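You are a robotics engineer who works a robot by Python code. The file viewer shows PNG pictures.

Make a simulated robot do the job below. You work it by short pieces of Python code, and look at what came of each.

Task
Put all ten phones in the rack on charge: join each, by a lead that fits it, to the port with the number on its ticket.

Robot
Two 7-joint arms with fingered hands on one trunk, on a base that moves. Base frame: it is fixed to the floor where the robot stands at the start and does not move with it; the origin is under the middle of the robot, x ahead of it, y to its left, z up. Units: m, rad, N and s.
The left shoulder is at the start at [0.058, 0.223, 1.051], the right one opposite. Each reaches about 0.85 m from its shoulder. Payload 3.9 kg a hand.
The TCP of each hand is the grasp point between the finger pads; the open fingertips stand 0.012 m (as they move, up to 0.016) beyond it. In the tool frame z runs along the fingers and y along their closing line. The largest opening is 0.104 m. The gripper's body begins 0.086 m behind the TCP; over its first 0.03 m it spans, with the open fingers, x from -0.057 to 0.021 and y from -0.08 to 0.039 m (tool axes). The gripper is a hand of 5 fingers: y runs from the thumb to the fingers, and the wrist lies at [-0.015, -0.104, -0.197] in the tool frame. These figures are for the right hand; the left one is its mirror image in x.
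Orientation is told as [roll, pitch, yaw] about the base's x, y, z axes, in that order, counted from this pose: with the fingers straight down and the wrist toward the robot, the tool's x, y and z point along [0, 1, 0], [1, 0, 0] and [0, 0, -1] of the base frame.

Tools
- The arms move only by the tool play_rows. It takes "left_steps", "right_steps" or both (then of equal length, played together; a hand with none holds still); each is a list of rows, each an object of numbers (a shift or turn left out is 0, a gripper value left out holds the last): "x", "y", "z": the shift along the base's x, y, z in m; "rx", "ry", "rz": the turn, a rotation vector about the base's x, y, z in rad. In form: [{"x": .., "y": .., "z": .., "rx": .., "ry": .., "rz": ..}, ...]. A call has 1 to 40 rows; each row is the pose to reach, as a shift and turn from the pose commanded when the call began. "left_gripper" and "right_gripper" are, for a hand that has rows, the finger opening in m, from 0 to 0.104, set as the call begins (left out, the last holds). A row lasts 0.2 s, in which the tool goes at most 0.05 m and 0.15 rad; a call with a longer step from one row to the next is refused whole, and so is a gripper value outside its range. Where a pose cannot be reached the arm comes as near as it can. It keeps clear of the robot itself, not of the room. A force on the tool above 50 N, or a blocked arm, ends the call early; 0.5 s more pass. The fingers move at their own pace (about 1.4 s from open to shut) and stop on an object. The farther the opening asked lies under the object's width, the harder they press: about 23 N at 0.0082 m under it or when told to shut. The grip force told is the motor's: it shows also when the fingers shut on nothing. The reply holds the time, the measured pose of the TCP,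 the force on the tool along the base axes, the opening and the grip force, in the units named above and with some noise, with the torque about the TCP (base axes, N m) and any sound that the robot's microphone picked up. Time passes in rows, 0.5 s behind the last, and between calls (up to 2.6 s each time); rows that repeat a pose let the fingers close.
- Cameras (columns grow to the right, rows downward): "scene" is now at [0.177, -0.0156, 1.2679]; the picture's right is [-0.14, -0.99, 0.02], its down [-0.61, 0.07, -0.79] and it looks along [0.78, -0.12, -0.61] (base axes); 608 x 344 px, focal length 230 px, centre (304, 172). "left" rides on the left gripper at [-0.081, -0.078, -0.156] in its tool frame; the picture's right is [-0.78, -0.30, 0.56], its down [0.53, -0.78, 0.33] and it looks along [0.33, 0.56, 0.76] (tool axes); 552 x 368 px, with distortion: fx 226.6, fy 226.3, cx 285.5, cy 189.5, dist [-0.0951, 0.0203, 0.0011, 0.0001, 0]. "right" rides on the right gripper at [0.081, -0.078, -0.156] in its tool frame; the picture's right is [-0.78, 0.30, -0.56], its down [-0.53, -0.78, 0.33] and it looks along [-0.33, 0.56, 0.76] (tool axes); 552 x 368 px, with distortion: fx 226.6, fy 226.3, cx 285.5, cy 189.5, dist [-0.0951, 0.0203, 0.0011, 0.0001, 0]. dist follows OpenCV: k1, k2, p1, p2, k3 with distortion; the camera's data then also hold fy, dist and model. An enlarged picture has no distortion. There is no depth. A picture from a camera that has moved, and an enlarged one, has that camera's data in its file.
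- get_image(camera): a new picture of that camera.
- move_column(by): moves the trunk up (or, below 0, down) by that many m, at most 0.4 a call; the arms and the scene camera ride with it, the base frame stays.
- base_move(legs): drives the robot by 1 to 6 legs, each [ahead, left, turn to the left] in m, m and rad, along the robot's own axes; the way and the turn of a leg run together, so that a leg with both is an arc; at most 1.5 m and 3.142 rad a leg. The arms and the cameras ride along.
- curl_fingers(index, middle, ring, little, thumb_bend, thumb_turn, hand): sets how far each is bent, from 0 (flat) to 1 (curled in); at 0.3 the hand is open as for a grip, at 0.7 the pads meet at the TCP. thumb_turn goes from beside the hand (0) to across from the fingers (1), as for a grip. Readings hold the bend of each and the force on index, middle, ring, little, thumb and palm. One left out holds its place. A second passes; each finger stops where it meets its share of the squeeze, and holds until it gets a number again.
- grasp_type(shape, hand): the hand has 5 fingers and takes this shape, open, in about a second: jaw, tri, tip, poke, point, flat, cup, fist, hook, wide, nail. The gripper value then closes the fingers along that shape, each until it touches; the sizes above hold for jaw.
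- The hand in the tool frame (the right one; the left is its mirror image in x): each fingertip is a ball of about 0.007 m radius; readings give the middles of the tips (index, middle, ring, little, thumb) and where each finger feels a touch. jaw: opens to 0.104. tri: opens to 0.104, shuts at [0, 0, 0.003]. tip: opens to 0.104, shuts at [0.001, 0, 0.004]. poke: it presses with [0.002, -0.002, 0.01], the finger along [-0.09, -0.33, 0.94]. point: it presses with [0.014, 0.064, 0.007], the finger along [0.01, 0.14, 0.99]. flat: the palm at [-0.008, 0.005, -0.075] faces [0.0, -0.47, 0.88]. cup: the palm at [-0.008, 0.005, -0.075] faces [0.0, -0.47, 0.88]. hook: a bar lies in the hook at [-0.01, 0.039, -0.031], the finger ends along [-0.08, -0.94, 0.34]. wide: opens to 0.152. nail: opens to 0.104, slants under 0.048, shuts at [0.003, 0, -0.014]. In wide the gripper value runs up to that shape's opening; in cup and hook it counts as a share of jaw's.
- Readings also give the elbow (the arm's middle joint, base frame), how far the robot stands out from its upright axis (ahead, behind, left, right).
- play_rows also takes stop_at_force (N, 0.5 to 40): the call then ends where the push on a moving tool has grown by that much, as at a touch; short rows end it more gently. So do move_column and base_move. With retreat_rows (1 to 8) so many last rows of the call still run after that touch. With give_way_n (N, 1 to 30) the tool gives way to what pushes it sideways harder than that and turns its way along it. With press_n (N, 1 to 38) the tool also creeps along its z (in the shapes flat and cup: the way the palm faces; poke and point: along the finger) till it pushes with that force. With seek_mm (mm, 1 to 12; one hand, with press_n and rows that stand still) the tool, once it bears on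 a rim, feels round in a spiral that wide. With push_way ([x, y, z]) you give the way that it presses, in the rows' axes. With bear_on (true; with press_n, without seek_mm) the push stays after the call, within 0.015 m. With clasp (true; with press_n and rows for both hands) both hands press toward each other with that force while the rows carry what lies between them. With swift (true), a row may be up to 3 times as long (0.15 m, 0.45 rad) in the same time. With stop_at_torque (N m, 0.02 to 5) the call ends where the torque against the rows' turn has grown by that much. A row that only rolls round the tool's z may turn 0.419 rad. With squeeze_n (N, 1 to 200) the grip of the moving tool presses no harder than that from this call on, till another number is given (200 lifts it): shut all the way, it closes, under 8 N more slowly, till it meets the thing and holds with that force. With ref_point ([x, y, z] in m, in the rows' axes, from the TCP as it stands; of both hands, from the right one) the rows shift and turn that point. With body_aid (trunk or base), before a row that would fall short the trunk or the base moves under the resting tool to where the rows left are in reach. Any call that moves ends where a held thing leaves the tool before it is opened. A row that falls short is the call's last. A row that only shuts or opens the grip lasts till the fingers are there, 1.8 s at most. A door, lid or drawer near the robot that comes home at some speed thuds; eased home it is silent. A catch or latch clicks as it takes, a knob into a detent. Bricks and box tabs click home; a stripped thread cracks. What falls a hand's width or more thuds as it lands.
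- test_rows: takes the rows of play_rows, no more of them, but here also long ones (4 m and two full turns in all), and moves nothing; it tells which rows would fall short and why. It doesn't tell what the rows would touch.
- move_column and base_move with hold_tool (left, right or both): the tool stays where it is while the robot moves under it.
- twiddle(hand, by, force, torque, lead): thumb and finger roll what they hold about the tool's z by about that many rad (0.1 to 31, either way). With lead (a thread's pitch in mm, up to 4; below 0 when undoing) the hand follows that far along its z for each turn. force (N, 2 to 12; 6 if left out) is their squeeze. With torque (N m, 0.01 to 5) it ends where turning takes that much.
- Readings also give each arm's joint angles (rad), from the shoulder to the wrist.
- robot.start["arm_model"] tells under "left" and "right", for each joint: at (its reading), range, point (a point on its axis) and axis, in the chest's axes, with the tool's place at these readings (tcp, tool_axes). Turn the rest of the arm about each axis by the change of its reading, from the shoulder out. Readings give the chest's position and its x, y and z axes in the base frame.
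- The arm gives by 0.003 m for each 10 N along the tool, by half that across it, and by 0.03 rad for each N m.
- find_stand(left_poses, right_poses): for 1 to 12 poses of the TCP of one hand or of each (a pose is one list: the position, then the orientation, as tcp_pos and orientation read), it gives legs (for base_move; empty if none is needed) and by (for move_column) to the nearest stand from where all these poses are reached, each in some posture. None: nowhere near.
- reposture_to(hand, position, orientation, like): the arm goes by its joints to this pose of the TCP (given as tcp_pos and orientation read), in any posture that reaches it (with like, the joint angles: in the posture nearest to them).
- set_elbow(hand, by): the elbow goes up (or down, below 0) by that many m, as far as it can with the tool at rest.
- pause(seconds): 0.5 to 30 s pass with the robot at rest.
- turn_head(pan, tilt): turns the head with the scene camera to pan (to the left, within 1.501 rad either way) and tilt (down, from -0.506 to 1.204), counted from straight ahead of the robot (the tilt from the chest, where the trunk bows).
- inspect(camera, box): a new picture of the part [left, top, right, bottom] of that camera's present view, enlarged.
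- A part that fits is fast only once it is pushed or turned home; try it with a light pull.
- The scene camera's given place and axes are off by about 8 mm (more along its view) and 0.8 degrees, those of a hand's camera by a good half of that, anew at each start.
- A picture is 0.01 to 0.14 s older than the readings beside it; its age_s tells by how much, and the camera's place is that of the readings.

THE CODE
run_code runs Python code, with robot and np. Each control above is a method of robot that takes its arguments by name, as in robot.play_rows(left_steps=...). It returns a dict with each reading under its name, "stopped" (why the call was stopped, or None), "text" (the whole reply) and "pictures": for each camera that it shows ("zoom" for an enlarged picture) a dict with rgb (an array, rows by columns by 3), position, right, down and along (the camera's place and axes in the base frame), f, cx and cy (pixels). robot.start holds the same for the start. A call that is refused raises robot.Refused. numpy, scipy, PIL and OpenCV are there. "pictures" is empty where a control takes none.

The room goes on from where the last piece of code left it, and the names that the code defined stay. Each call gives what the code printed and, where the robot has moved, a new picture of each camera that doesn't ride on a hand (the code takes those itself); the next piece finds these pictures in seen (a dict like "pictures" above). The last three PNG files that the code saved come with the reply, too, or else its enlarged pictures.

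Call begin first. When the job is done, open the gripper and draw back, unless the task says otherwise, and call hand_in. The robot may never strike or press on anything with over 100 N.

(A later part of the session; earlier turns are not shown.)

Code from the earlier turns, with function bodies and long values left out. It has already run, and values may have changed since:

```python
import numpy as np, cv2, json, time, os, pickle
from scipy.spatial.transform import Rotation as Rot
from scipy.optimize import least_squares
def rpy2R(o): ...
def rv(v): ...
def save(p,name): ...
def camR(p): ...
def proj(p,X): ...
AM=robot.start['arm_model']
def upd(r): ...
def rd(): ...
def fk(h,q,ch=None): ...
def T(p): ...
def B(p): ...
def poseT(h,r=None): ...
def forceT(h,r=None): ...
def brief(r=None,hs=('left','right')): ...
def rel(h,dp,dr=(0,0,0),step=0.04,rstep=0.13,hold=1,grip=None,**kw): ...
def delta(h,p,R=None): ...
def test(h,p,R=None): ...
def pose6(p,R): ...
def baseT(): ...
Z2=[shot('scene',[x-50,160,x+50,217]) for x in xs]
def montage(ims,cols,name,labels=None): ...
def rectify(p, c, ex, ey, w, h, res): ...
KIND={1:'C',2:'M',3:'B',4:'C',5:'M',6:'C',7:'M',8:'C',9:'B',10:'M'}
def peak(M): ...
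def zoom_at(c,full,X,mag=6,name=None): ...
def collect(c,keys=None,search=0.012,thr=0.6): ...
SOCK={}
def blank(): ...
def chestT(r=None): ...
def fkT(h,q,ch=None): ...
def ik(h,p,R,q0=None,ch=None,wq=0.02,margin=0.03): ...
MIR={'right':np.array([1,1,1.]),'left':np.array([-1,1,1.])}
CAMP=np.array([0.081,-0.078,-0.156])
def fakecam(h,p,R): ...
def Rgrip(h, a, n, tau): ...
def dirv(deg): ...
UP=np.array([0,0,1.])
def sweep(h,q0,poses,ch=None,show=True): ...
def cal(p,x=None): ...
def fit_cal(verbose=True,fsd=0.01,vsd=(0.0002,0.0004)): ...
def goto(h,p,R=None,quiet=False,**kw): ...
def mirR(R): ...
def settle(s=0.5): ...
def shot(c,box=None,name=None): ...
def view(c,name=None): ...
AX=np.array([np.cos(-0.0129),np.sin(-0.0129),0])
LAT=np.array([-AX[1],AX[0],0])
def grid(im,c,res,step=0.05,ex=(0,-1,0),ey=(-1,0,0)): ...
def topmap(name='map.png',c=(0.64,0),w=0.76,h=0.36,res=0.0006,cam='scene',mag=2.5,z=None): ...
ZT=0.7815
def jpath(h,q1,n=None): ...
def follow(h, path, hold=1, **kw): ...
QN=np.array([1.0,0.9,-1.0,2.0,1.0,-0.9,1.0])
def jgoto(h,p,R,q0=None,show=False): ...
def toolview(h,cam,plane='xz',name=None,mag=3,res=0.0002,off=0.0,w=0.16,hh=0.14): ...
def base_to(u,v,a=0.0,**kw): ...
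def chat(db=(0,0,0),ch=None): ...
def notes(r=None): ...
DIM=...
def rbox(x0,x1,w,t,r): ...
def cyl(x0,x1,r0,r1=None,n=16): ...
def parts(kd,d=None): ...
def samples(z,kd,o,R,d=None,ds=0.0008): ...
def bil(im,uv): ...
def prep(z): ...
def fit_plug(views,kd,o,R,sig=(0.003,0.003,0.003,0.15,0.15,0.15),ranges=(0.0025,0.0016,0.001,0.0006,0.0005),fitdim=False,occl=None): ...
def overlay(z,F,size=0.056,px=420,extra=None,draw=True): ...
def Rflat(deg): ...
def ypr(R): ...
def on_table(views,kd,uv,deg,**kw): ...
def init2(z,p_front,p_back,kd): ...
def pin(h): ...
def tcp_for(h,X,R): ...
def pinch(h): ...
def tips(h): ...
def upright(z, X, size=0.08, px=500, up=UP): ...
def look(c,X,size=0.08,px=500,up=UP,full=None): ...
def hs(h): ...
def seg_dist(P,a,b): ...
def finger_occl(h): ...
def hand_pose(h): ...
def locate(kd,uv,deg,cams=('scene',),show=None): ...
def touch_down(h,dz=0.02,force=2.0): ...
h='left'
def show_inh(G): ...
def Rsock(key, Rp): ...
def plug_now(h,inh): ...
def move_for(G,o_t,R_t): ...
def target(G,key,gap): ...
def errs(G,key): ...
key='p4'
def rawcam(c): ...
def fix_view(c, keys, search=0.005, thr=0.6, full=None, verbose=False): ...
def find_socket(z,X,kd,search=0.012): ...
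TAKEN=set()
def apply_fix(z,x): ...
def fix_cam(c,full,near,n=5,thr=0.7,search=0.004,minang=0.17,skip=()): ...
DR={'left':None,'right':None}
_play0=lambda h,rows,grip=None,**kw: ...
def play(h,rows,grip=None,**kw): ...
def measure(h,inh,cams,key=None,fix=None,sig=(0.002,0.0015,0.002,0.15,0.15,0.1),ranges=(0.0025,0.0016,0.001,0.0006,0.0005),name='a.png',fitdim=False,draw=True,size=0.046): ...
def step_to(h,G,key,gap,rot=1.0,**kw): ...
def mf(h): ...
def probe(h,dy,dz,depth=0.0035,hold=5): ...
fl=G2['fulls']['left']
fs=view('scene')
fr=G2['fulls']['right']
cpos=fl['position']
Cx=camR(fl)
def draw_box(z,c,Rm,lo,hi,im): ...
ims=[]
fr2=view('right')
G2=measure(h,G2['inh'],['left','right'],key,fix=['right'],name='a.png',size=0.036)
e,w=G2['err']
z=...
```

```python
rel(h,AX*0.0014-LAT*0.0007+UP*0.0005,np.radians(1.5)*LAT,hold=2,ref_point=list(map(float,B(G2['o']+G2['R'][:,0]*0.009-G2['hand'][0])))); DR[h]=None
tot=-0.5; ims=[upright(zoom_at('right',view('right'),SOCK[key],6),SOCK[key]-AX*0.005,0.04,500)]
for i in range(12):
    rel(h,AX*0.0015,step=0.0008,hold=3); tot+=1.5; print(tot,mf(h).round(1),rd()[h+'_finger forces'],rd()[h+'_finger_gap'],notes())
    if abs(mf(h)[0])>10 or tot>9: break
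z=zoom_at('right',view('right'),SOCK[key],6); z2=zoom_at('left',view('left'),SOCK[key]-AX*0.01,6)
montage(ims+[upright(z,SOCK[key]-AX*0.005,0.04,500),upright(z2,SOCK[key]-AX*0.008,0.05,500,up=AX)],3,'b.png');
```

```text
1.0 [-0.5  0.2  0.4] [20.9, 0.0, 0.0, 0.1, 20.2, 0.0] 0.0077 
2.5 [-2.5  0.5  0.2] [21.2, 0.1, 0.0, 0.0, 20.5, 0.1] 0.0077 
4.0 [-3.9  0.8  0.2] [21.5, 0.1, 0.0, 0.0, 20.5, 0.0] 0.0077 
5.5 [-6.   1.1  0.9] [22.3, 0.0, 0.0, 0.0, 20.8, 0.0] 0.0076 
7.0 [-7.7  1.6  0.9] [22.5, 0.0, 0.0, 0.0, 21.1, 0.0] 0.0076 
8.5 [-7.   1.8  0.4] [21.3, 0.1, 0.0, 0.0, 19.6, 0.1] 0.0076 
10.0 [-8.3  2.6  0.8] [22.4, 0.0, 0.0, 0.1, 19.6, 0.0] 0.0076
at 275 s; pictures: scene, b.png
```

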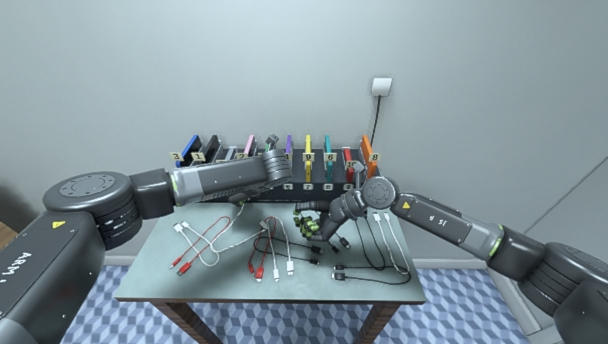

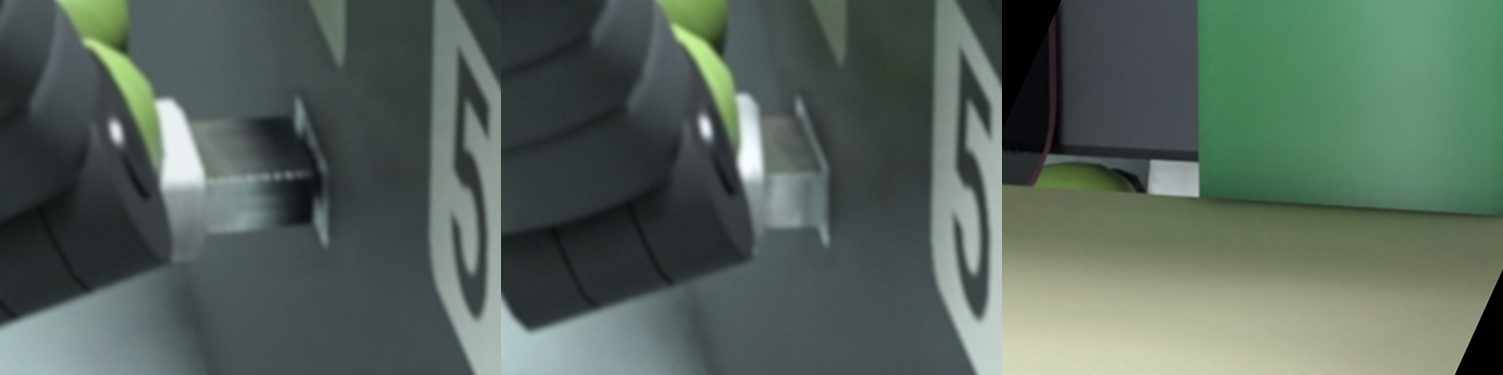

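```python
for i in range(8):
    rel(h,AX*0.0015-LAT*0.0002,step=0.0008,hold=3); tot+=1.5; print(tot,mf(h).round(1),rd()[h+'_finger forces'],rd()[h+'_finger_gap'],notes())
    if abs(mf(h)[0])>12: break
z=zoom_at('right',view('right'),SOCK[key],6); save(upright(z,SOCK[key]-AX*0.005,0.04,500),'b.png'); print(rd().get('left_touch'))
```

```text
11.5 [-10.6   3.2   1.5] [21.4, 0.0, 0.0, 0.0, 18.7, 0.0] 0.0076 
13.0 [-6.2  3.6 -0. ] [0.0, 0.0, 0.0, 0.0, 0.0, 0.1] 0.0003 stopped in row 5 (left hand): the held thing left the tool; the commanded pose is now the measured one
14.5 [-2.8  5.6  0.6] [0.1, 0.1, 0.0, 0.1, 0.0, 0.0] 0.0003 
16.0 [-6.2  6.8  0.7] [0.1, 0.0, 0.0, 0.1, 0.0, 0.1] 0.0003 
17.5 [-11.2   7.6   1.1] [0.7, 0.0, 0.0, 0.1, 0.0, 0.0] 0.0003 
19.0 [-13.6   7.5   1.6] [1.0, 0.0, 0.0, 0.0, 0.0, 0.0] 0.0003 
[[-0.0063, 0.0243, -0.0182], None, None, None, None]
at 285 s; pictures: scene, b.png
```

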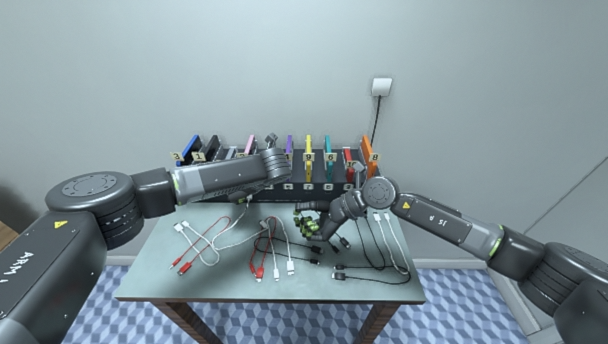

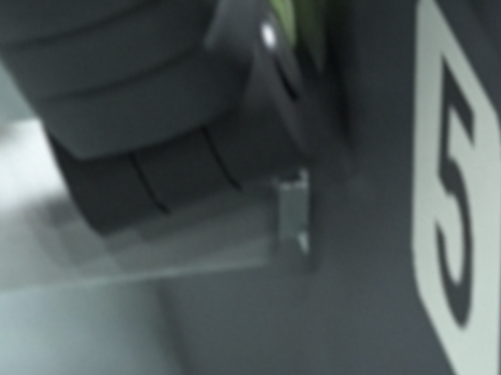

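```python
r=rd(); print('torque',T(r['left_torque']),'F',forceT(h)); fl=view('left'); print('cam',fl['position'],'tcp',poseT(h)[0]); a=fl['rgb']; fr=view('right'); b=zoom_at('right',fr,[0.78,0.06,0.92],1.8)['rgb']
rel(h,-AX*0.012+UP*0.002,step=0.003,hold=2); hs(h); rel(h,-AX*0.04+UP*0.04,step=0.015,hold=2,grip=0.02); hs(h)
fr=view('right'); z=zoom_at('right',fr,SOCK[key],6); fl=view('left')
montage([a,b,upright(z,SOCK[key]-AX*0.01,0.05,500),fl['rgb']],2,'b.png'); print(collect('left',keys=['s3','s4','s5','s6','p3','p5'],search=0.004,thr=2))
```

```text
torque [-0.0738 -0.1707  0.04  ] F [-14.2452   8.0303   1.3   ]
cam [0.8041 0.0135 1.0038] tcp [0.7768 0.0988 0.8275]
left pinch [0.768  0.0966 0.8438] tips z 62.6 64.4 F [-0.4 -0.4  0.6] meanF [-0.2   0.32 -0.02] gap 0.0003 grip 22.2 ff [0.1, 0.0, 0.1, 0.0, 0.1, 0.0] 
left pinch [0.7285 0.0965 0.8832] tips z 100.9 101.9 F [-0.3 -0.2  0.1] meanF [-0.3   0.04 -0.15] gap 0.0197 grip 0.0 ff [0.0, 0.0, 0.0, 0.0, 0.1, 0.0] 
[]
at 292 s; pictures: scene, b.png
```

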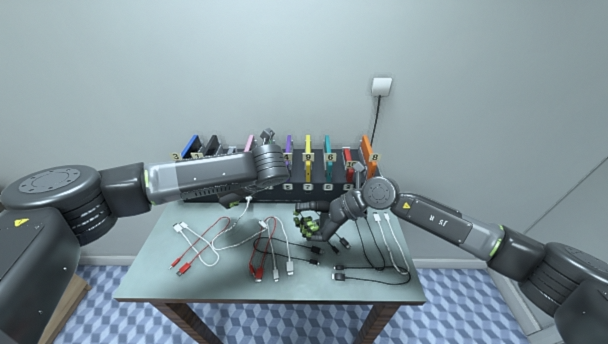

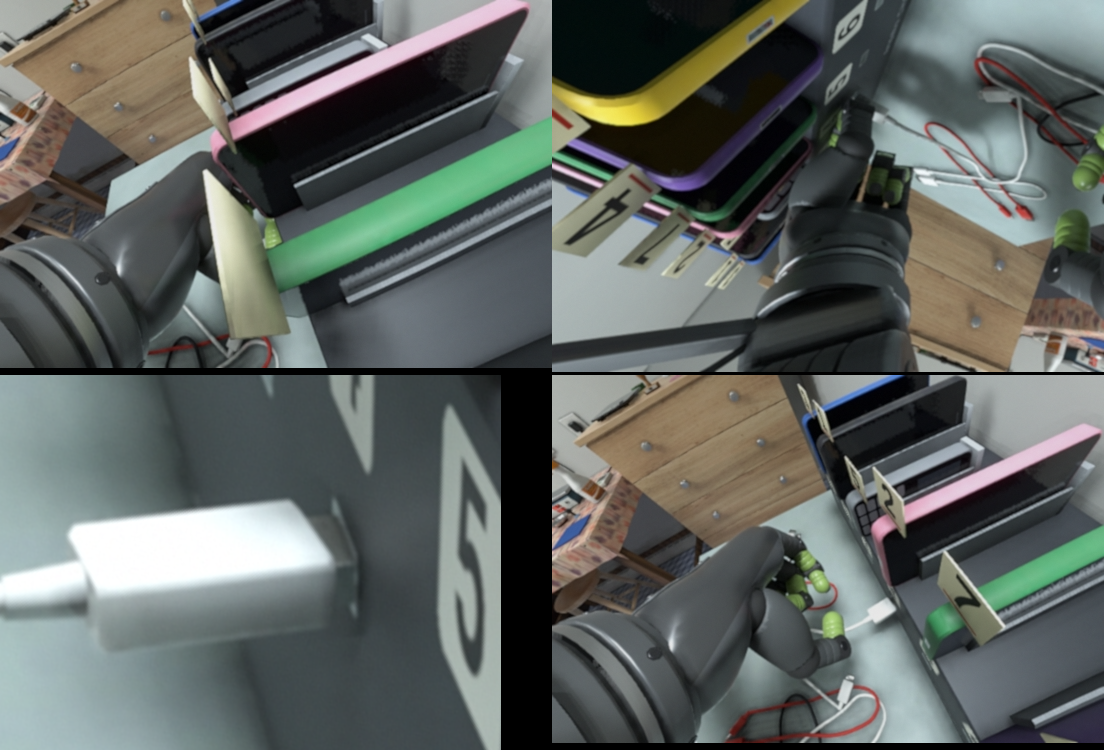

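```python
upd(robot.grasp_type(shape='tip',hand=h)); play(h,[{}]*8,grip=0.026,squeeze_n=5); DR[h]=None
R=Rgrip(h,AX,UP,np.radians(38)); X=SOCK[key]-AX*(0.002+0.015)+UP*0.03-AX*0.015
print(test(h,tcp_for(h,X,R),R)[:200]); goto(h,tcp_for(h,X,R),R,hold=3); brief(hs=[h])
def true_pose(h,near,**kw):
    full=view(h); x=fix_cam(h,full,near,**kw); cp=full['position']; p=cp+x[:3]+rv(x[3:])@(full['tcp']-cp); R=rv(x[3:])@full['Rtool']; DR[h]=(p,R,0.0); return p,R,full,x
TAKEN.add('p4')
p,Rt,full,x=true_pose(h,SOCK[key]); z=apply_fix(zoom_at(h,full,SOCK[key]-AX*0.01,6),x)
fr=view('right'); zr=apply_fix(zoom_at('right',fr,SOCK[key]-AX*0.01,6),fix_cam('right',fr,SOCK[key]))
Pg=fit_plug([z,zr],'A',SOCK[key]-AX*0.002,Rsock(key,np.eye(3)),sig=(0.002,0.0004,0.0004,0.03,0.03,0.03),occl=lambda z,X:(X-SOCK[key])@AX>0); errs(Pg,key); print(Pg['inl'])
montage([overlay(z,Pg),overlay(zr,Pg),full['rgb']],3,'a.png');
```

```text
every row is in reach
left fingertips at the last pose, as now bent (base frame): [[0.758, -0.057, 0.861], [0.716, -0.071, 0.897], [0.697, -0.07, 0.893], [0.684, -0.068, 0.891], [0.748, -0.097, 0.862]
left p [0.7471 0.0921 0.8641] rpy [-0.66   0.007  1.556] F [-0.3  0.2  0.2] gap 0.0258 grip 0.0 q [1.433, 0.449, -1.688, 1.674, 0.604, -1.859, 3.0]
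  fix left [ 1.6 -0.5  0.3  1.9  0.3 -1.5] [('p5', 0.85, 0.05), ('s4', 0.93, 0.09), ('p3', 0.88, 0.05), ('s5', 0.97, 0.04), ('s3', 0.91, 0.04)] 
  fix right [-0.5 -1.6  0.4  0.5 -0.9 -1.3] [('p5', 0.96, 0.05), ('s5', 0.87, 0.02), ('p6', 0.96, 0.01), ('s6', 0.84, 0.02), ('p7', 0.96, 0.03)] 
  tip-socket mm (in,left,up) [5.82 0.18 0.15] rot deg (roll,pitch,yaw) [ 0.1 -0.8  6.8]
[(71, 79), (78, 91)]
at 300 s; pictures: scene, a.png
```

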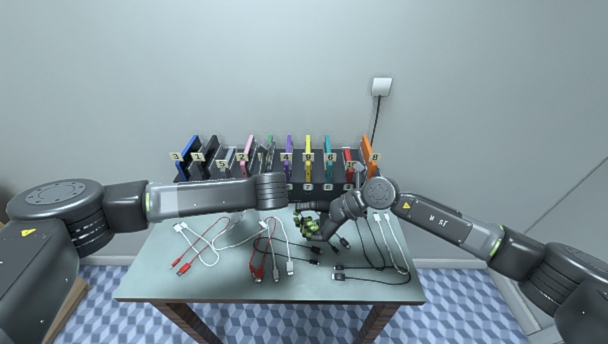

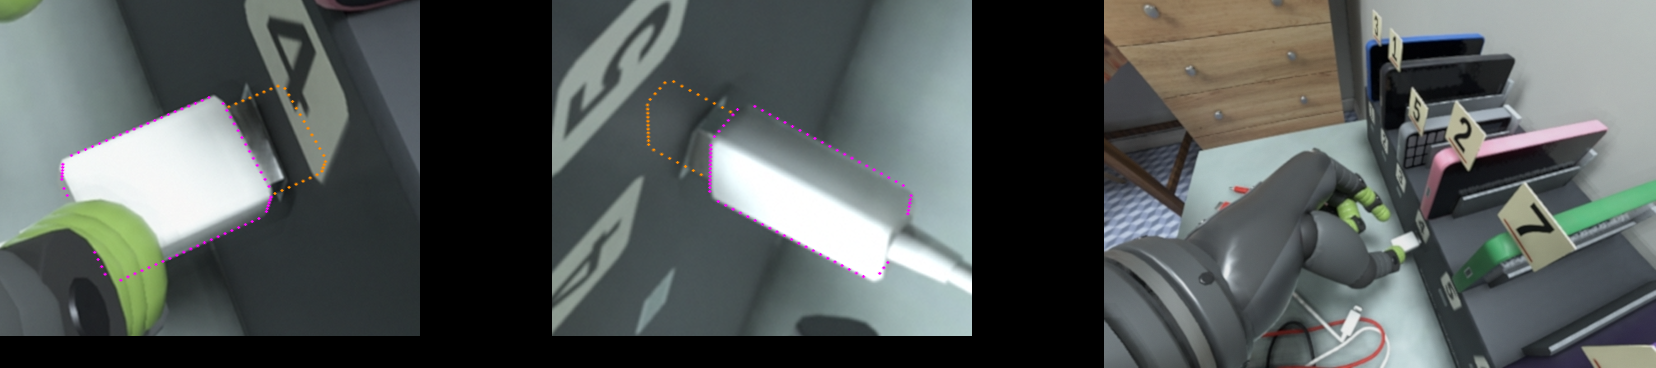

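```python
Xp=Pg['o']+Pg['R'][:,0]*-0.015; cur=DR[h][0]+DR[h][1]@pin(h)
rel(h,(Xp-cur)*[0.6,1,0.3],step=0.01,hold=0); cur=DR[h][0]+DR[h][1]@pin(h); rel(h,Xp-cur,step=0.008,hold=2); hs(h)
play(h,[{}]*7,grip=0.0,squeeze_n=5); hs(h); print(rd()['left_fingertips'][0::4],rd().get('left_touch'))
play(h,[{}]*5,squeeze_n=18); hs(h); print(rd()['left_fingertips'][0::4],rd().get('left_touch'))
rel(h,LAT*0.0015,hold=3); print(mf(h).round(1))
tot=0
for i in range(8):
    r=rel(h,AX*0.0015,step=0.0008,hold=3); tot+=1.5; print(tot,mf(h).round(1),rd()[h+'_finger forces'],rd()[h+'_finger_gap'],notes())
    if abs(mf(h)[0])>14 or r['stopped']: break
z=zoom_at('right',view('right'),SOCK[key],6); z2=zoom_at('left',view('left'),SOCK[key]-AX*0.01,6)
montage([upright(z,SOCK[key]-AX*0.005,0.04,500),upright(z2,SOCK[key]-AX*0.008,0.05,500,up=AX)],3,'b.png');
```

```text
left pinch [0.7638 0.0908 0.8327] tips z 50.7 51.5 F [-0.  -0.8 -0.6] meanF [ 0.23  0.25 -0.02] gap 0.0258 grip 0.1 ff [0.0, 0.0, 0.0, 0.0, 0.0, 0.0] 
left pinch [0.7636 0.091  0.8329] tips z 52.0 52.4 F [-1.2  0.1 -0.9] meanF [-0.24  0.38  0.1 ] gap 0.0104 grip 5.4 ff [4.9, 0.0, 0.0, 0.0, 4.3, 0.1] 
[[-0.0018, 0.0118, 0.0041], [0.0, -0.0141, 0.0024]] [[-0.0008, 0.0074, 0.0046], None, None, None, [0.0001, -0.0094, 0.0027]]
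left pinch [0.7636 0.0911 0.8327] tips z 52.1 51.8 F [-0.4  0.6  0.4] meanF [-0.26  0.47  0.06] gap 0.0098 grip 18.1 ff [17.1, 0.0, 0.0, 0.1, 16.8, 0.0] 
[[-0.0019, 0.011, 0.0038], [-0.0004, -0.0142, 0.0032]] [[-0.0005, 0.0064, 0.0038], None, None, None, [0.0004, -0.0094, 0.002]]
[-1.2 -0.3  0.1]
1.5 [-3.8  0.2  0.3] [17.8, 0.0, 0.0, 0.1, 17.5, 0.0] 0.0098 
3.0 [-6.9  0.2  0.1] [18.3, 0.1, 0.1, 0.0, 18.0, 0.0] 0.0099 
4.5 [-9.  -0.2  0.4] [17.7, 0.0, 0.0, 0.0, 18.0, 0.0] 0.0099 
6.0 [-9.2 -0.3  0.2] [16.8, 0.0, 0.1, 0.0, 17.1, 0.0] 0.0097 
7.5 [-9.2 -0.1  0.7] [17.0, 0.0, 0.0, 0.1, 17.3, 0.0] 0.0097 heard: snap
9.0 [-11.   -0.1   1.1] [17.8, 0.1, 0.0, 0.0, 17.9, 0.0] 0.0101 
10.5 [-12.9   0.1   0.9] [18.0, 0.0, 0.1, 0.0, 17.7, 0.1] 0.0101 
12.0 [-14.8   0.4   0.9] [17.2, 0.0, 0.1, 0.0, 17.2, 0.0] 0.0098
at 318 s; pictures: scene, b.png
```

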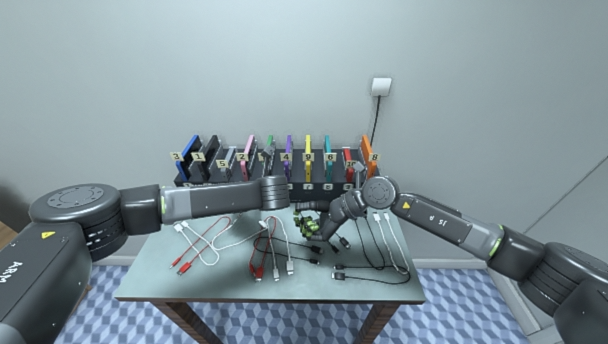

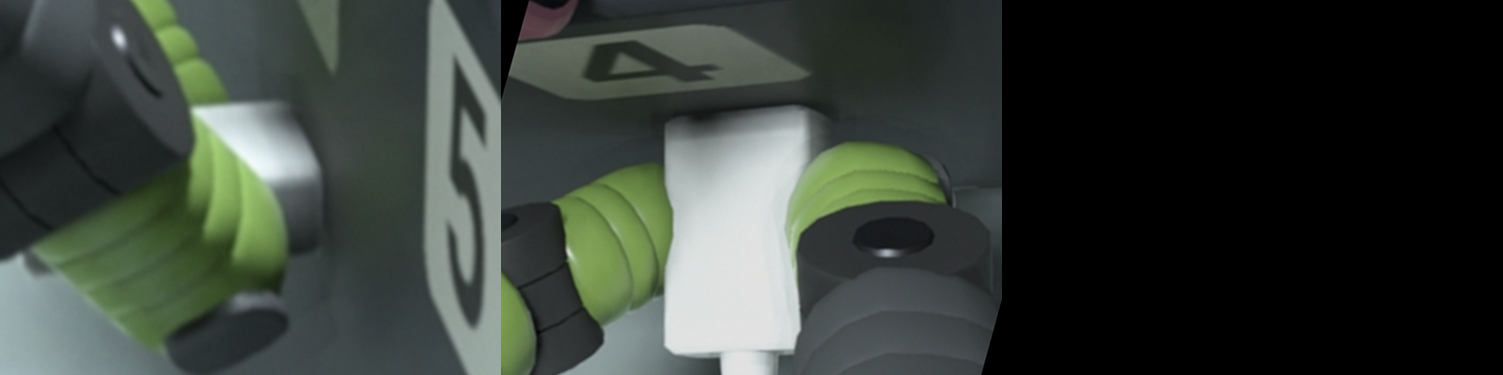

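```python
rel(h,-AX*0.006,step=0.002,hold=3); print(mf(h).round(1))
for i in range(5):
    if mf(h)[0]>1.5: break
    rel(h,-AX*0.001,hold=3); print(mf(h).round(1),notes())
rel(h,AX*0.001,hold=2); play(h,[{}]*4,grip=0.028); hs(h)
rel(h,-AX*0.015+UP*0.04,step=0.015); z=zoom_at('right',view('right'),SOCK[key],6); save(upright(z,SOCK[key]-AX*0.01,0.05,400),'b.png')
follow('left',[([0.68,0.15,0.92],None),([0.62,0.33,1.0],Rgrip('left',dirv(-50),UP,0.3))]); goto('right',[0.62,-0.36,1.0],rpy2R((0,-0.4,0.0)))
topmap('map.png');
```

```text
[-5.8  1.3  0.1]
[-4.2  1.2  0.2] 
[-1.8  1.5  0.3] 
[1.3 1.2 0.2] 
[3.5 1.  1.1] 
left pinch [0.768  0.0914 0.8308] tips z 48.3 49.5 F [-0.9  0.6  1.1] meanF [0.57 0.26 0.36] gap 0.0306 grip 0.2 ff [0.1, 0.1, 0.1, 0.1, 0.1, 0.1]
at 339 s; pictures: scene, b.png, map.png
```

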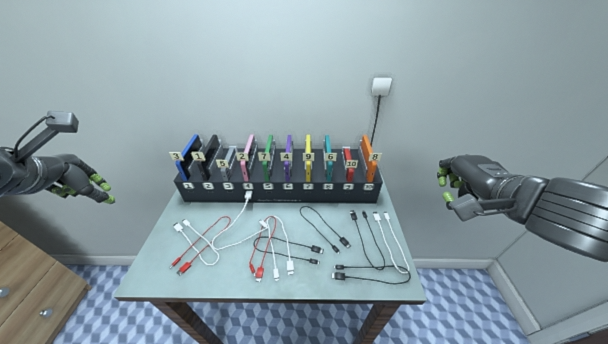

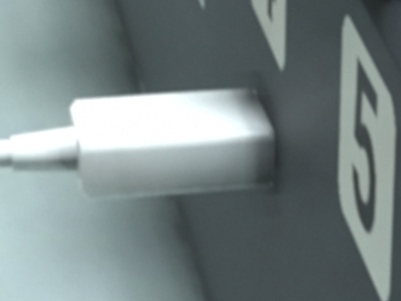

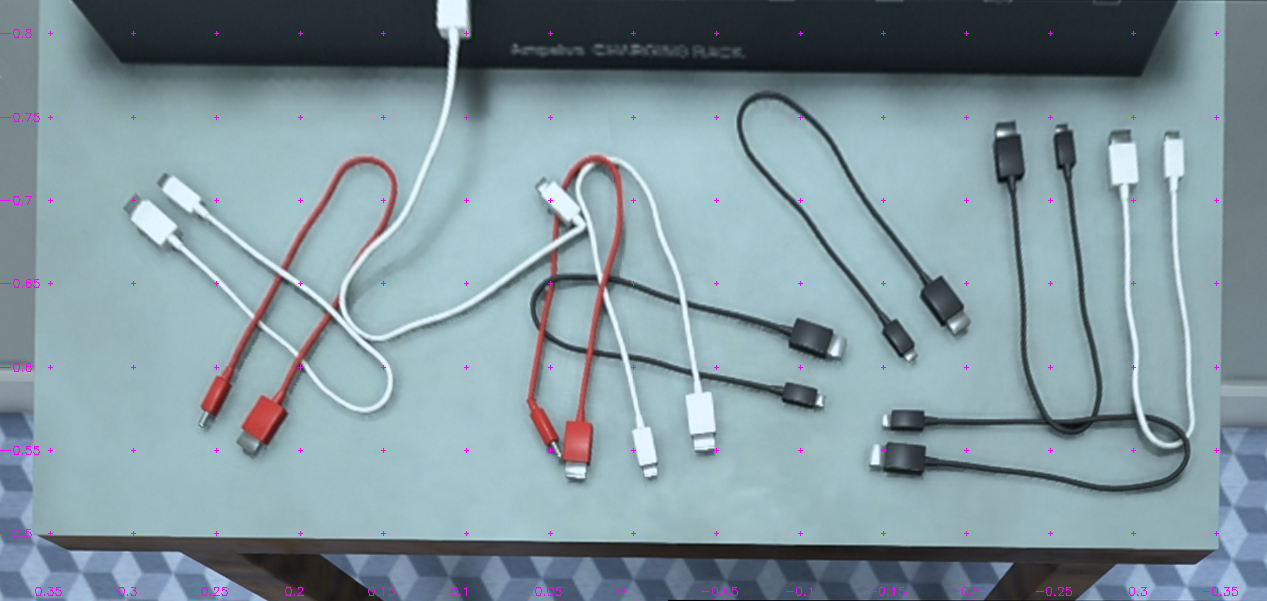

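```python
LAB={}
ims=[]
for j in range(1,11):
    z=cal(Z2[j-1]); Y,s,_=find_socket(z,SOCK[f'p{j}'],'A',0.002); z['position']=z['position']+(SOCK[f'p{j}']-Y)
    X=SOCK[f'p{j}']+UP*0.0245; im=rectify(z,X,-LAT,-UP,0.036,0.028,0.0002); ims.append(im); LAB[f'l{j}']=im; SOCK[f'l{j}']=X
montage(ims,5,'a.png');
lib=r'''
_fs=find_socket
def find_socket(z,X,kd,search=0.012):
    if kd[0]!='l': return _fs(z,X,kd,search)
    res=0.0002; im=rectify(z,X,-LAT,-UP,0.036+2*search,0.028+2*search,res)
    J=np.array([proj(z,X+d*res)-proj(z,X) for d in(-LAT,-UP)]).T; sp=1.2 if z['cam']=='right' else 0.8
    C=np.linalg.inv(J.T@J)*sp**2+np.eye(2)*0.2; n=15; gx,gy=np.meshgrid(np.arange(-n,n+1),np.arange(-n,n+1)); P=np.stack([gx,gy],-1); K=np.exp(-0.5*np.einsum('...i,ij,...j',P,np.linalg.inv(C),P)).astype(np.float32); K/=K.sum()
    hp=lambda a:cv2.GaussianBlur(a,(0,0),1.2)-cv2.GaussianBlur(a,(0,0),5)
    t=hp(cv2.filter2D(LAB[kd].mean(2).astype(np.float32),-1,K))[8:-8,8:-8]; i,j,s=peak(cv2.matchTemplate(hp(im.mean(2).astype(np.float32)),t,cv2.TM_CCOEFF_NORMED))
    i+=t.shape[1]//2-im.shape[1]//2; j+=t.shape[0]//2-im.shape[0]//2
    return np.array(X)-LAT*i*res-UP*j*res,s,im
def kind(k): return k if k[0]=='l' else 'A' if k[0]=='p' else KIND[int(k[1:])]
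SPH=np.array([[0,-0.04,-0.02,.012],[0,-0.045,-0.055,.014],[0.004,-0.035,-0.085,.021],[0.005,0.046,-0.038,.010],[0.006,0.03,-0.08,.012],[-0.03,0.02,-0.036,.010],[-0.044,0.02,-0.046,.010],[-0.035,0,-0.09,.024],[-0.015,-0.05,-0.125,.034],[-0.015,-0.071,-0.153,.04],[-0.015,-0.104,-0.197,.052],[0.085,-0.085,-0.165,.019],[0.05,-0.08,-0.16,.01]])
def spheres(h,p,R,elbow=None):
    S=np.vstack([[[0,s*0.016,pin(h)[2],.008] for s in(-1,1)],SPH]); C=p+(S[:,:3]*MIR[h])@R.T; r=S[:,3]
    if elbow is not None: w=C[12]; C=np.vstack([C]+[w+(elbow-w)*s for s in(.2,.4,.6,.8,1)]); r=np.r_[r,[.045]*4,.055]
    return C,r
def boxd(C,lo,hi):
    d=np.maximum(np.array(lo)-C,C-np.array(hi)); return np.linalg.norm(np.maximum(d,0),axis=1)+np.minimum(d.max(1),0)
def clear(h,p,R,elbow=None,other=True):
    C,r=spheres(h,p,R,elbow); o=np.array([0.7817,0.0021,0]); Q=np.c_[(C-o)@AX,(C-o)@LAT,C[:,2]]
    D={'table':boxd(Q,(-0.288,-0.358,0.70),(0.2,0.358,ZT)),'rack':boxd(Q,(0,-0.308,0.7),(0.16,0.308,0.88)),'phones':boxd(Q,(-0.004,-0.28,0.87),(0.16,0.28,0.952)),'tickets':boxd(Q,(0.004,-0.288,0.9),(0.014,0.288,0.976)),'wall':0.17-Q[:,0]}
    for k in TAKEN:
        s=SOCK[k]-o; s=np.array([s@AX,s@LAT,s[2]]); w=(0.008,0.004) if k[0]=='p' else (0.004,0.006); D[k]=boxd(Q,s-[0.032,w[0],w[1]],s+[0,w[0],w[1]])
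    if other:
        g='left' if h=='right' else 'right'; C2,r2=spheres(g,*poseT(g),T(rd()[g+'_elbow'])); D['other']=(np.linalg.norm(C[:,None]-C2,axis=2)-r2).min(1)
    return {k:(float((d-r).min()),int((d-r).argmin())) for k,d in D.items()}
def path_clear(h,path,arm=True):
    last=poseT(h); q=np.array(rd()[h+'_joint angles']); worst={}; ikerr=0
    for p,R in path:
        p=np.array(p,float); R=last[1] if R is None else R; dr=Rot.from_matrix(R@last[1].T).as_rotvec(); n=max(1,int(max(np.linalg.norm(p-last[0])/0.03,np.linalg.norm(dr)/0.15)+1))
        for i in range(1,n+1):
            a=last[0]+(p-last[0])*i/n; A=rv(dr*i/n)@last[1]; el=None
            if arm: q,e1,e2=ik(h,a,A,q,wq=0.01,margin=0.0); el=fkT(h,q)[2][3]; ikerr=max(ikerr,e1+0.1*e2)
            for k,v in clear(h,a,A,el).items():
                if k not in worst or v[0]<worst[k][0]: worst[k]=v
        last=(p,R)
    return worst,ikerr,q
class Unsafe(Exception): pass
def safe(h,path,m=0.012,ignore=(),**kw):
    w,e,q=path_clear(h,path); bad={k:(round(v[0],3),v[1]) for k,v in w.items() if v[0]<(m if k!='other' else max(m,0.02)) and k not in ignore}
    if bad: raise Unsafe(f'{h} too near: {bad}')
    if e>0.004: raise Unsafe(f'{h} out of reach {e:.3f} q {q.round(2)}')
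    r=follow(h,path,**kw); ep,er=delta(h,path[-1][0],path[-1][1])
    if r.get('stopped') or np.linalg.norm(ep)>0.006 or np.linalg.norm(er)>0.04: raise Unsafe(f'{h} did not arrive: {ep} {er} {notes()} q {rd()[h+"_joint angles"]}')
    return r
def margin(h,q):
    lo,hi=np.array(AM[h]['range']).T; m=np.minimum(q-lo,hi-q); m[3]=min(hi[3]-q[3],q[3]-0.6); return m
def ik_best(h,p,R,q0,ch):
    lo,hi=np.array(AM[h]['range']).T
    def f(q):
        a,A,P=fk(h,q,ch); return np.r_[(a-p)*30,Rot.from_matrix(A@R.T).as_rotvec()*6,np.maximum(0.45-margin(h,q),0)*0.3,(q[2]+1.4)*0.02]
    s=least_squares(f,np.clip(q0,lo+.01,hi-.01),bounds=(lo,hi),max_nfev=30); return s.x,np.linalg.norm(s.fun[:3])/30+0.1*np.linalg.norm(s.fun[3:6])/6
def stand_table(h,poses,q0,stands):
    b=baseT(); out=[]
    for st in stands:
        ch=chat(np.array(st)-b); q=np.array(q0); ms=[]
        for p,R in poses:
            q,e=ik_best(h,np.array(p),R,q,ch); m=margin(h,q); ms.append((m.min()-50*e,int(m.argmin())+1))
        out.append((min(m for m,_ in ms),st,[(round(float(m),2),j) for m,j in ms]))
    return sorted(out,key=lambda t:-t[0])
'''
open('lib19.py','w').write(lib); exec(lib)
print(fix_cam('scene',view('scene'),SOCK['p5'],n=10))
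tau=np.radians(20); t=time.time()
for q0,name in((np.array([1.4,0.5,-1.6,1.6,0.8,-1.8,2.7]),'N'),(np.array([1.4,0.5,-1.6,1.6,-2.3,1.8,-0.4]),'F')):
    poses=[([0.77,0,0.828],Rgrip('right',AX,UP,np.radians(38))),([0.76,0,0.825],Rgrip('right',AX,UP,tau)),([0.70,0,0.85],Rgrip('right',AX,UP,tau))]
    for o in stand_table('right',poses,q0,[(u,v,a) for u in(0.13,0.2) for v in(0.15,0.3,0.45) for a in(-0.3,0,0.3)])[:6]: print(name,o[1:])
print(time.time()-t)
```

```text
fix scene [ 0.3  0.2 -0.3 -0.   0.  -0.2] [('p5', 0.92, 0.04), ('l5', 0.94, 0.04), ('l6', 0.95, 0.03), ('p6', 0.94, 0.04), ('s5', 0.94, 0.03), ('l4', 0.93, 0.02), ('s6', 0.96, 0.04), ('s4', 0.93, 0.01), ('l7', 0.93, 0.1), ('p7', 0.92, 0.05)] 
[ 0.0003  0.0002 -0.0003 -0.      0.     -0.0002]
N ((0.13, 0.45, 0), [(0.48, 7), (0.54, 4), (0.46, 6)])
N ((0.2, 0.45, -0.3), [(0.53, 7), (0.55, 6), (0.45, 6)])
N ((0.2, 0.45, 0), [(0.45, 7), (0.49, 6), (0.45, 6)])
N ((0.13, 0.45, 0.3), [(0.44, 7), (0.55, 6), (0.52, 6)])
N ((0.13, 0.3, 0), [(0.41, 6), (0.45, 6), (0.33, 7)])
N ((0.2, 0.3, -0.3), [(0.4, 6), (0.45, 6), (0.32, 7)])
F ((0.2, 0.3, -0.3), [(0.45, 5), (0.45, 6), (0.45, 6)])
F ((0.13, 0.3, 0), [(0.44, 5), (0.46, 6), (0.44, 6)])
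F ((0.13, 0.15, 0), [(0.44, 6), (0.44, 6), (0.43, 6)])
F ((0.13, 0.45, 0), [(0.42, 5), (0.54, 4), (0.52, 5)])
F ((0.2, 0.45, -0.3), [(0.41, 5), (0.57, 4), (0.53, 5)])
F ((0.2, 0.3, 0), [(0.41, 5), (0.44, 6), (0.4, 6)])
16.96552872657776
at 342 s; pictures: a.png
```

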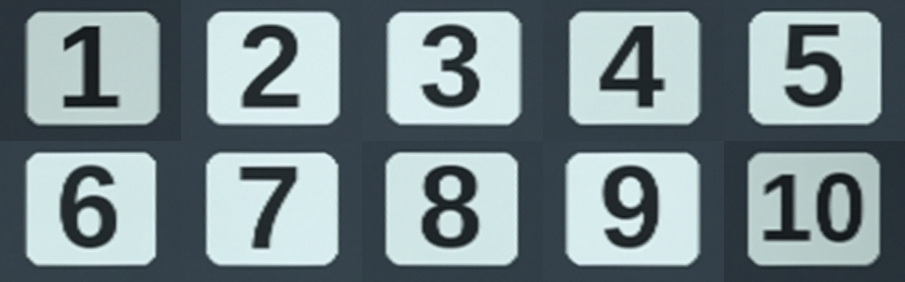

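```python
def Robs(g,phi,psi,pit):
    R=rv([0,0,np.radians(psi)])@rv([np.radians(pit),0,0])@Rgrip('right',dirv(0),[0,-1,0],0)@rv([0,0,np.radians(phi)])
    return R if g=='right' else mirR(R)
b=baseT(); tv=0.092; res=[]; print(b)
pw,Rw=np.array([0.76,tv,0.825]),Rgrip('left',AX,UP,tau); Cw,rw=spheres('left',pw,Rw); Cw2,_=spheres('left',pw-[0.05,0,0],Rw); Cw=np.vstack([Cw,Cw2]); rw=np.r_[rw,rw]
for phi in (0,30,50,70,90):
  for psi in (0,15,30):
    for pit in (-15,0,15):
      for cu,cz in ((0.72,0.86),(0.70,0.86),(0.68,0.86),(0.72,0.89),(0.70,0.89),(0.73,0.92)):
        R=Robs('right',phi,psi,pit); c=np.array([cu,tv-0.27,cz]); p=c-R@CAMP
        cl=clear('right',p,R,other=False); m=min(v[0]-(0.03 if k=='table' else 0) for k,v in cl.items())
        C,r=spheres('right',p,R); mo=(np.linalg.norm(C[:,None]-Cw,axis=2)-rw-r[:,None]).min()
        uv=proj(fakecam('right',p,R),np.array([[0.785,tv,0.832],[0.71,tv,0.832]]))
        ok=all(25<x<520 and 25<y<340 and (x<255 or y<125) for x,y in uv)
        if m>0.012 and mo>0.03 and ok:
            q,e=ik_best('right',p,R,np.array([1.1,0.7,-1.2,1.7,-1.3,0.9,-0.9+np.radians(phi)]),chestT()); res.append((cz,phi,psi,pit,cu,round(m,3),round(mo,3),uv.round(0).tolist(),q.round(2).tolist(),round(e,3),(p-[0,tv,0]).round(3).tolist()))
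for r_ in sorted(res)[:30]: print(r_)
blank()
```

```text
[ 0.1707 -0.0828  0.0045]
(0.86, 50, 0, 0, 0.72, 0.017, np.float64(0.04), [[31.0, 288.0], [131.0, 251.0]], [1.17, 0.47, -1.4, 1.34, -0.77, 1.21, -0.6], np.float64(0.0), [0.608, -0.114, 0.872])
(0.89, 50, 0, -15, 0.72, 0.017, np.float64(0.041), [[49.0, 336.0], [145.0, 291.0]], [1.23, 0.44, -1.4, 1.38, -0.98, 1.27, -0.31], np.float64(0.0), [0.608, -0.116, 0.861])
at 342 s; pictures: x.png
```

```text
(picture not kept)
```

```python
res=[]
for phi in (30,40,50,60,75):
  for psi in (-10,-20,-30):
    for pit in (-15,0,15):
      for cu,cz,lat in ((0.72,0.86,0.31),(0.70,0.86,0.31),(0.72,0.88,0.31),(0.70,0.88,0.31)):
        R=Robs('right',phi,psi,pit); c=np.array([cu,tv-lat,cz]); p=c-R@CAMP
        cl=clear('right',p,R,other=False); m=min(v[0]-(0.025 if k=='table' else 0) for k,v in cl.items())
        C,r=spheres('right',p,R); mo=(np.linalg.norm(C[:,None]-Cw,axis=2)-rw-r[:,None]).min()
        uv=proj(fakecam('right',p,R),np.array([[0.785,tv,0.832],[0.715,tv,0.832],[0.78,tv-0.18,0.856]]))
        ok=all(25<x<520 and 25<y<340 and (x<262 or y<125) for x,y in uv[:2])
        if m>0.012 and mo>0.03 and ok:
            q,e=ik_best('right',p,R,np.array([1.1,0.7,-1.2,1.7,-1.3,0.9,-0.9+np.radians(phi)]),chestT()); res.append((cz,phi,psi,pit,cu,round(m,3),round(float(mo),3),uv.round(0).tolist(),q.round(2).tolist(),round(float(e),3),(p-[0,tv,0]).round(3).tolist()))
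for r_ in sorted(res)[:24]: print(r_)
blank()
```

```text
(0.86, 40, -30, 15, 0.7, 0.028, 0.04, [[189.0, 181.0], [241.0, 175.0], [110.0, 205.0]], [0.93, 0.59, -1.2, 1.58, -0.93, 0.58, -0.61], 0.0, [0.679, -0.122, 0.893])
(0.86, 40, -30, 15, 0.72, 0.028, 0.044, [[204.0, 180.0], [256.0, 174.0], [146.0, 200.0]], [1.05, 0.58, -1.35, 1.49, -0.69, 0.56, -0.77], 0.0, [0.699, -0.122, 0.893])
(0.86, 40, -20, 15, 0.7, 0.028, 0.043, [[141.0, 185.0], [200.0, 179.0], [46.0, 211.0]], [0.98, 0.62, -1.27, 1.57, -0.76, 0.74, -0.78], 0.0, [0.647, -0.128, 0.893])
(0.86, 40, -20, 15, 0.72, 0.028, 0.042, [[159.0, 184.0], [215.0, 178.0], [91.0, 206.0]], [1.02, 0.59, -1.29, 1.48, -0.71, 0.78, -0.82], 0.0, [0.667, -0.128, 0.893])
(0.86, 40, -10, 15, 0.7, 0.028, 0.048, [[86.0, 190.0], [154.0, 184.0], [-56.0, 222.0]], [1.06, 0.65, -1.38, 1.54, -0.61, 0.91, -0.92], 0.0, [0.616, -0.14, 0.893])
(0.86, 40, -10, 15, 0.72, 0.028, 0.049, [[107.0, 188.0], [172.0, 182.0], [21.0, 213.0]], [1.09, 0.61, -1.38, 1.45, -0.59, 0.96, -0.94], 0.0, [0.636, -0.14, 0.893])
(0.86, 50, -30, 0, 0.7, 0.022, 0.05, [[190.0, 233.0], [239.0, 212.0], [118.0, 279.0]], [1.12, 0.57, -1.38, 1.52, -0.92, 0.67, -0.28], 0.0, [0.681, -0.119, 0.872])
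(0.86, 50, -30, 0, 0.72, 0.022, 0.047, [[204.0, 227.0], [253.0, 206.0], [153.0, 264.0]], [1.14, 0.53, -1.38, 1.43, -0.87, 0.72, -0.33], 0.0, [0.701, -0.119, 0.872])
(0.86, 50, -30, 15, 0.7, 0.034, 0.032, [[171.0, 173.0], [224.0, 160.0], [94.0, 209.0]], [0.97, 0.6, -1.22, 1.55, -0.72, 0.67, -0.62], 0.0, [0.677, -0.126, 0.912])
(0.86, 50, -30, 15, 0.72, 0.034, 0.034, [[187.0, 169.0], [239.0, 156.0], [131.0, 199.0]], [1.06, 0.58, -1.32, 1.46, -0.57, 0.68, -0.72], 0.0, [0.697, -0.126, 0.912])
(0.86, 50, -20, 0, 0.7, 0.022, 0.055, [[145.0, 251.0], [200.0, 228.0], [54.0, 306.0]], [1.13, 0.59, -1.4, 1.51, -0.82, 0.84, -0.42], 0.0, [0.648, -0.125, 0.872])
(0.86, 50, -20, 0, 0.72, 0.022, 0.055, [[161.0, 244.0], [215.0, 222.0], [100.0, 286.0]], [1.15, 0.55, -1.39, 1.42, -0.8, 0.89, -0.45], 0.0, [0.668, -0.125, 0.872])
(0.86, 50, -20, 15, 0.7, 0.034, 0.035, [[123.0, 184.0], [182.0, 170.0], [26.0, 226.0]], [0.95, 0.6, -1.17, 1.53, -0.72, 0.89, -0.65], 0.0, [0.645, -0.133, 0.912])
(0.86, 50, -20, 15, 0.72, 0.033, 0.034, [[141.0, 180.0], [198.0, 166.0], [75.0, 213.0]], [1.01, 0.58, -1.23, 1.43, -0.65, 0.91, -0.71], 0.0, [0.665, -0.133, 0.912])
(0.86, 50, -10, 0, 0.7, 0.022, 0.06, [[91.0, 271.0], [157.0, 245.0], [-62.0, 355.0]], [1.14, 0.6, -1.4, 1.49, -0.77, 1.02, -0.52], 0.0, [0.617, -0.137, 0.872])
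(0.86, 50, -10, 0, 0.72, 0.022, 0.059, [[111.0, 263.0], [174.0, 239.0], [27.0, 316.0]], [1.16, 0.56, -1.4, 1.4, -0.75, 1.07, -0.55], 0.0, [0.637, -0.137, 0.872])
(0.86, 50, -10, 15, 0.7, 0.034, 0.041, [[65.0, 197.0], [136.0, 181.0], [-101.0, 256.0]], [1.0, 0.62, -1.23, 1.49, -0.64, 1.07, -0.74], 0.0, [0.616, -0.145, 0.912])
(0.86, 50, -10, 15, 0.72, 0.031, 0.041, [[87.0, 192.0], [154.0, 177.0], [-2.0, 232.0]], [0.95, 0.55, -1.09, 1.4, -0.74, 1.17, -0.69], 0.0, [0.636, -0.145, 0.912])
(0.86, 60, -30, -15, 0.7, 0.017, 0.047, [[216.0, 278.0], [257.0, 243.0], [158.0, 345.0]], [1.18, 0.5, -1.4, 1.4, -0.98, 0.85, 0.06], 0.0, [0.686, -0.118, 0.85])
(0.86, 60, -30, 0, 0.7, 0.035, 0.032, [[182.0, 225.0], [228.0, 197.0], [117.0, 281.0]], [1.09, 0.56, -1.3, 1.47, -0.81, 0.78, -0.23], 0.0, [0.684, -0.121, 0.891])
(0.86, 60, -30, 0, 0.72, 0.034, 0.034, [[195.0, 217.0], [241.0, 189.0], [150.0, 261.0]], [1.14, 0.52, -1.34, 1.37, -0.73, 0.81, -0.3], 0.0, [0.704, -0.121, 0.891])
(0.86, 60, -20, -15, 0.7, 0.017, 0.061, [[177.0, 308.0], [224.0, 270.0], [102.0, 391.0]], [1.15, 0.5, -1.34, 1.41, -0.97, 1.03, -0.04], 0.0, [0.653, -0.124, 0.85])
(0.86, 60, -20, -15, 0.72, 0.017, 0.058, [[191.0, 297.0], [237.0, 259.0], [142.0, 357.0]], [1.2, 0.46, -1.39, 1.3, -0.9, 1.05, -0.11], 0.0, [0.673, -0.124, 0.85])
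(0.86, 60, -20, 0, 0.7, 0.035, 0.043, [[139.0, 249.0], [191.0, 219.0], [57.0, 317.0]], [1.15, 0.58, -1.39, 1.45, -0.67, 0.92, -0.38], 0.0, [0.652, -0.126, 0.891])
at 342 s; pictures: x.png
```

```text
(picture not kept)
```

```python
lib=r'''
TAU=np.radians(20)
def oth(h): return 'left' if h=='right' else 'right'
def sg(h): return 1 if h=='left' else -1
def Robs(g,phi=40,psi=-20,pit=15):
    R=rv([0,0,np.radians(psi)])@rv([np.radians(pit),0,0])@Rgrip('right',dirv(0),[0,-1,0],0)@rv([0,0,np.radians(phi)])
    return R if g=='right' else mirR(R)
def parkpose(h):
    b=baseT(); R=rv([0,0,b[2]]); Rr=rpy2R((0.5,-0.3,0.1)); p=np.r_[b[:2],0]+R@[0.44,sg(h)*0.27,1.02]
    p[0]=min(p[0],0.66); return p,R@(Rr if h=='right' else mirR(Rr))
def park(h,lift=0.0):
    p,R=poseT(h); path=[]
    if lift: p=p+UP*lift; path.append((p,R))
    if p[0]>0.68 or p[2]<0.9: p=np.array([min(p[0],0.68),p[1],max(p[2],0.91)]); path.append((p,R))
    pp,Rp=parkpose(h); q,_=ik_best(h,pp,Rp,rd()[h+'_joint angles'],chestT())
    if Rot.from_matrix(Rp@R.T).magnitude()>2.2: path.append(((p+pp)/2,Rgrip(h,dirv(-sg(h)*90+np.degrees(baseT()[2])),UP,0.2)))
    safe(h,path+[(pp,Rp)],m=-0.002 if not lift else -0.01)
def shape(h,s,grip):
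    if rd()[h+'_shape']!=s: upd(robot.grasp_type(shape=s,hand=h))
    n=int(abs(rd()[h+'_finger_gap']-grip)/0.104*7)+3; play(h,[{}]*n,grip=grip,squeeze_n=5)
def turn_path(h,p1,deg1,tau1,deg0=None,n=None):
    # from the present pose to a leaning pinch, turning about the vertical through the hand's own side
    p0,R0_=poseT(h)
    if deg0 is None: y=R0_[:,1]*sg(h); deg0=np.degrees(np.arctan2(y[1],y[0]))-90
    mid=-sg(h)*90+np.degrees(baseT()[2]); w=lambda d:(d-mid+180)%360-180+mid; deg0=w(deg0); deg1=w(deg1)
    n=n or max(1,int(abs(deg1-deg0)/50)+1)
    return [(p0+(np.array(p1)-p0)*i/n,Rgrip(h,dirv(deg0+(deg1-deg0)*i/n),UP,tau1)) for i in range(1,n+1)]
def over(h,F,back,z,tau=TAU,side=0.0):
    a=dirv(F['deg']); R=Rgrip(h,a,UP,tau); X=F['o']-back*a+side*np.cross(UP,a); X[2]=ZT+z; return tcp_for(h,X,R),R
def go_over(h,F,back,z=0.06,tau=TAU):
    p,R=over(h,F,back,z,tau); p0=poseT(h)[0]; hi=p+UP*0.04; hi[0]=min(hi[0],0.69)
    safe(h,(turn_path(h,hi,F['deg'],tau) if np.linalg.norm(p0-p)>0.07 else [])+[(p,R)],hold=2)
def refit(h,F,name=None):
    z=zoom_at(h,view(h),F['o'],5); best=None
    for du,dv in[(0,0),(.003,0),(-.003,0),(0,.003),(0,-.003)]:
        G=on_table([z],F['kd'],F['o'][:2]+[du,dv],F['deg'],occl=finger_occl(h),ranges=(0.003,0.0016,0.001,0.0007)); sc=sum(i for i,n in G['inl'])
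        if best is None or sc>best[0]+3: best=(sc,G)
    G=best[1]; G['deg']=ypr(G['R'])[0]; G['zs']=[z]; print('refit',G['o'],G['deg'],G['inl'],'moved',((G['o']-F['o'])*1000).round(1)); return G
def sweep(h,F,back=0.012,wide=0.068,side=0.0,gap=None):
    shape(h,'tip',gap or DIM[F['kd']][1]+0.005); go_over(h,F,back,0.05); goto(h,*over(h,F,back,0.02,side=side),hold=1)
    touch_down(h,0.018); a,b=tips(h); print('sweep at tips z %.1f %.1f'%((a[2]-ZT)*1000,(b[2]-ZT)*1000),rd().get(h+'_touch')); rel(h,[0,0,0.001],hold=0)
    play(h,[{}]*6,grip=wide); rel(h,[0,0,0.045],step=0.02)
def nail_down(h,F,back):
    goto(h,*over(h,F,back,0.018),hold=1); touch_down(h,0.016); a,b=tips(h); print('nails down, tips z %.1f %.1f'%((a[2]-ZT)*1000,(b[2]-ZT)*1000),rd().get(h+'_touch'))
    return (a[2]+b[2])/2-ZT
def nail_close(h,F,lift=0.025,sq=(10,16,22)):
    play(h,[{}]*7,grip=0.0,squeeze_n=5,press_n=3,push_way=[0,0,-1]); p0,R0h=hand_pose(h); print('closed',rd()[h+'_finger_gap'],rd()[h+'_finger forces'],rd().get(h+'_touch'))
    a=dirv(F['deg']); c=p0+R0h@pin(h); o=F['o'].copy(); l=np.cross(UP,a); o+=l*((c-o)@l); o[2]=c[2]-(0.0075 if F['kd']=='A' else 0.0065)
    inh=dict(o=(o-p0)@R0h,R=R0h.T@Rflat(F['deg']),kd=F['kd'])
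    r=rel(h,[0,0,lift],step=0.006,hold=1)
    for s in sq:
        if not r['stopped']: r=play(h,[{}]*5,squeeze_n=s)
    print('lifted',rd()[h+'_finger_gap'],rd()[h+'_finger forces'],rd().get(h+'_touch'),notes())
    if r['stopped'] or rd()[h+'_finger_gap']<0.0015 or rd()[h+'_finger forces'][0]<3: raise Unsafe('lost the plug')
    return inh
def observe(g,v,cz=0.885,cu=0.715,lat=0.31,R=None):
    R=Robs(g) if R is None else R; c=np.array([cu+0.013*v,v+sg(g)*lat,cz]); p=c-R@(CAMP*MIR[g])
    safe(g,[(p+[-0.03,sg(g)*0.03,0.06],R),(p,R)] if np.linalg.norm(poseT(g)[0]-p)>0.08 else [(p,R)],hold=2); DR[g]=None
def standoff(h,inh,key,gap=0.05,lift=None):
    Rs=Rsock(key,rv(np.zeros(3))@np.array([AX,LAT,UP]).T); Rh=Rs@inh['R'].T; p=SOCK[key]-AX*(gap+DIM[inh['kd']][4])-Rh@inh['o']; return p,Rh
'''
open('lib20.py','w').write(lib); exec(lib)
shape('left','tip',0.02); shape('right','tip',0.02)
goto('right',[0.56,-0.42,1.1],rpy2R((0.3,-0.3,0.0)))
pp,Rp=poseT('right'); qn,e1,e2=ik('right',pp,Rp,QN); print(qn,e1,rd()['right_joint angles'])
a,b=pose6(pp,Rp); r=upd(robot.reposture_to(hand='right',position=a,orientation=b,like=list(map(float,qn)))); brief(); print(notes())
park('right'); park('left'); brief()
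F=locate('A',(0.697,0.297),47,show='a.png')
poses=[over('right',F,0.015,0.01),([0.70,0.212,0.85],Rgrip('right',AX,UP,TAU)),([0.77,0.212,0.828],Rgrip('right',AX,UP,np.radians(38)))]
for o in stand_table('right',poses,QN,[(u,v,a) for u in(0.15,) for v in(0.42,0.5,0.58) for a in(0,0.2)]): print(o[1:])
```

```text
[ 1.347   1.8037 -0.8958  2.2795  1.6083 -0.8596  0.6716] 3.195003842904395e-05 [1.723, 1.763, -1.204, 2.285, -1.564, 0.962, -2.468]
left p [0.6199 0.3296 1.0003] rpy [-0.307 -0.005  0.704] F [-0.1 -0.5 -0.2] gap 0.02 grip 0.1 q [1.744, 1.541, -1.503, 2.136, 1.089, -1.288, 1.456]
right p [ 0.5603 -0.4178  1.1013] rpy [ 0.303 -0.305 -0.008] F [-0.   0.1  0.1] gap 0.019 grip 0.0 q [1.295, 1.822, -0.846, 2.29, 1.616, -0.845, 0.677]

left p [0.6103 0.1889 1.0199] rpy [-0.498 -0.298 -0.101] F [ 0.1 -0.5 -0.1] gap 0.02 grip 0.1 q [1.637, 1.6, -1.52, 2.224, 1.482, -0.56, 0.691]
right p [ 0.6135 -0.3501  1.0204] rpy [ 0.501 -0.3    0.109] F [-0.1 -0.2  0.6] gap 0.019 grip 0.0 q [1.138, 1.588, -1.026, 2.194, 1.532, -0.543, 0.634]
A [0.6928 0.2948 0.7854] [48.3  1.1 -0.9] [(100, 120)]
((0.15, 0.58, 0), [(0.66, 4), (0.41, 6), (0.45, 7)])
((0.15, 0.58, 0.2), [(0.51, 4), (0.36, 6), (0.43, 6)])
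((0.15, 0.5, 0), [(0.63, 4), (0.26, 7), (0.33, 6)])
((0.15, 0.5, 0.2), [(0.47, 4), (0.2, 7), (0.25, 6)])
((0.15, 0.42, 0), [(0.53, 6), (0.13, 7), (0.21, 6)])
((0.15, 0.42, 0.2), [(0.47, 6), (0.04, 7), (0.11, 6)])
at 362 s; pictures: scene, a.png
```

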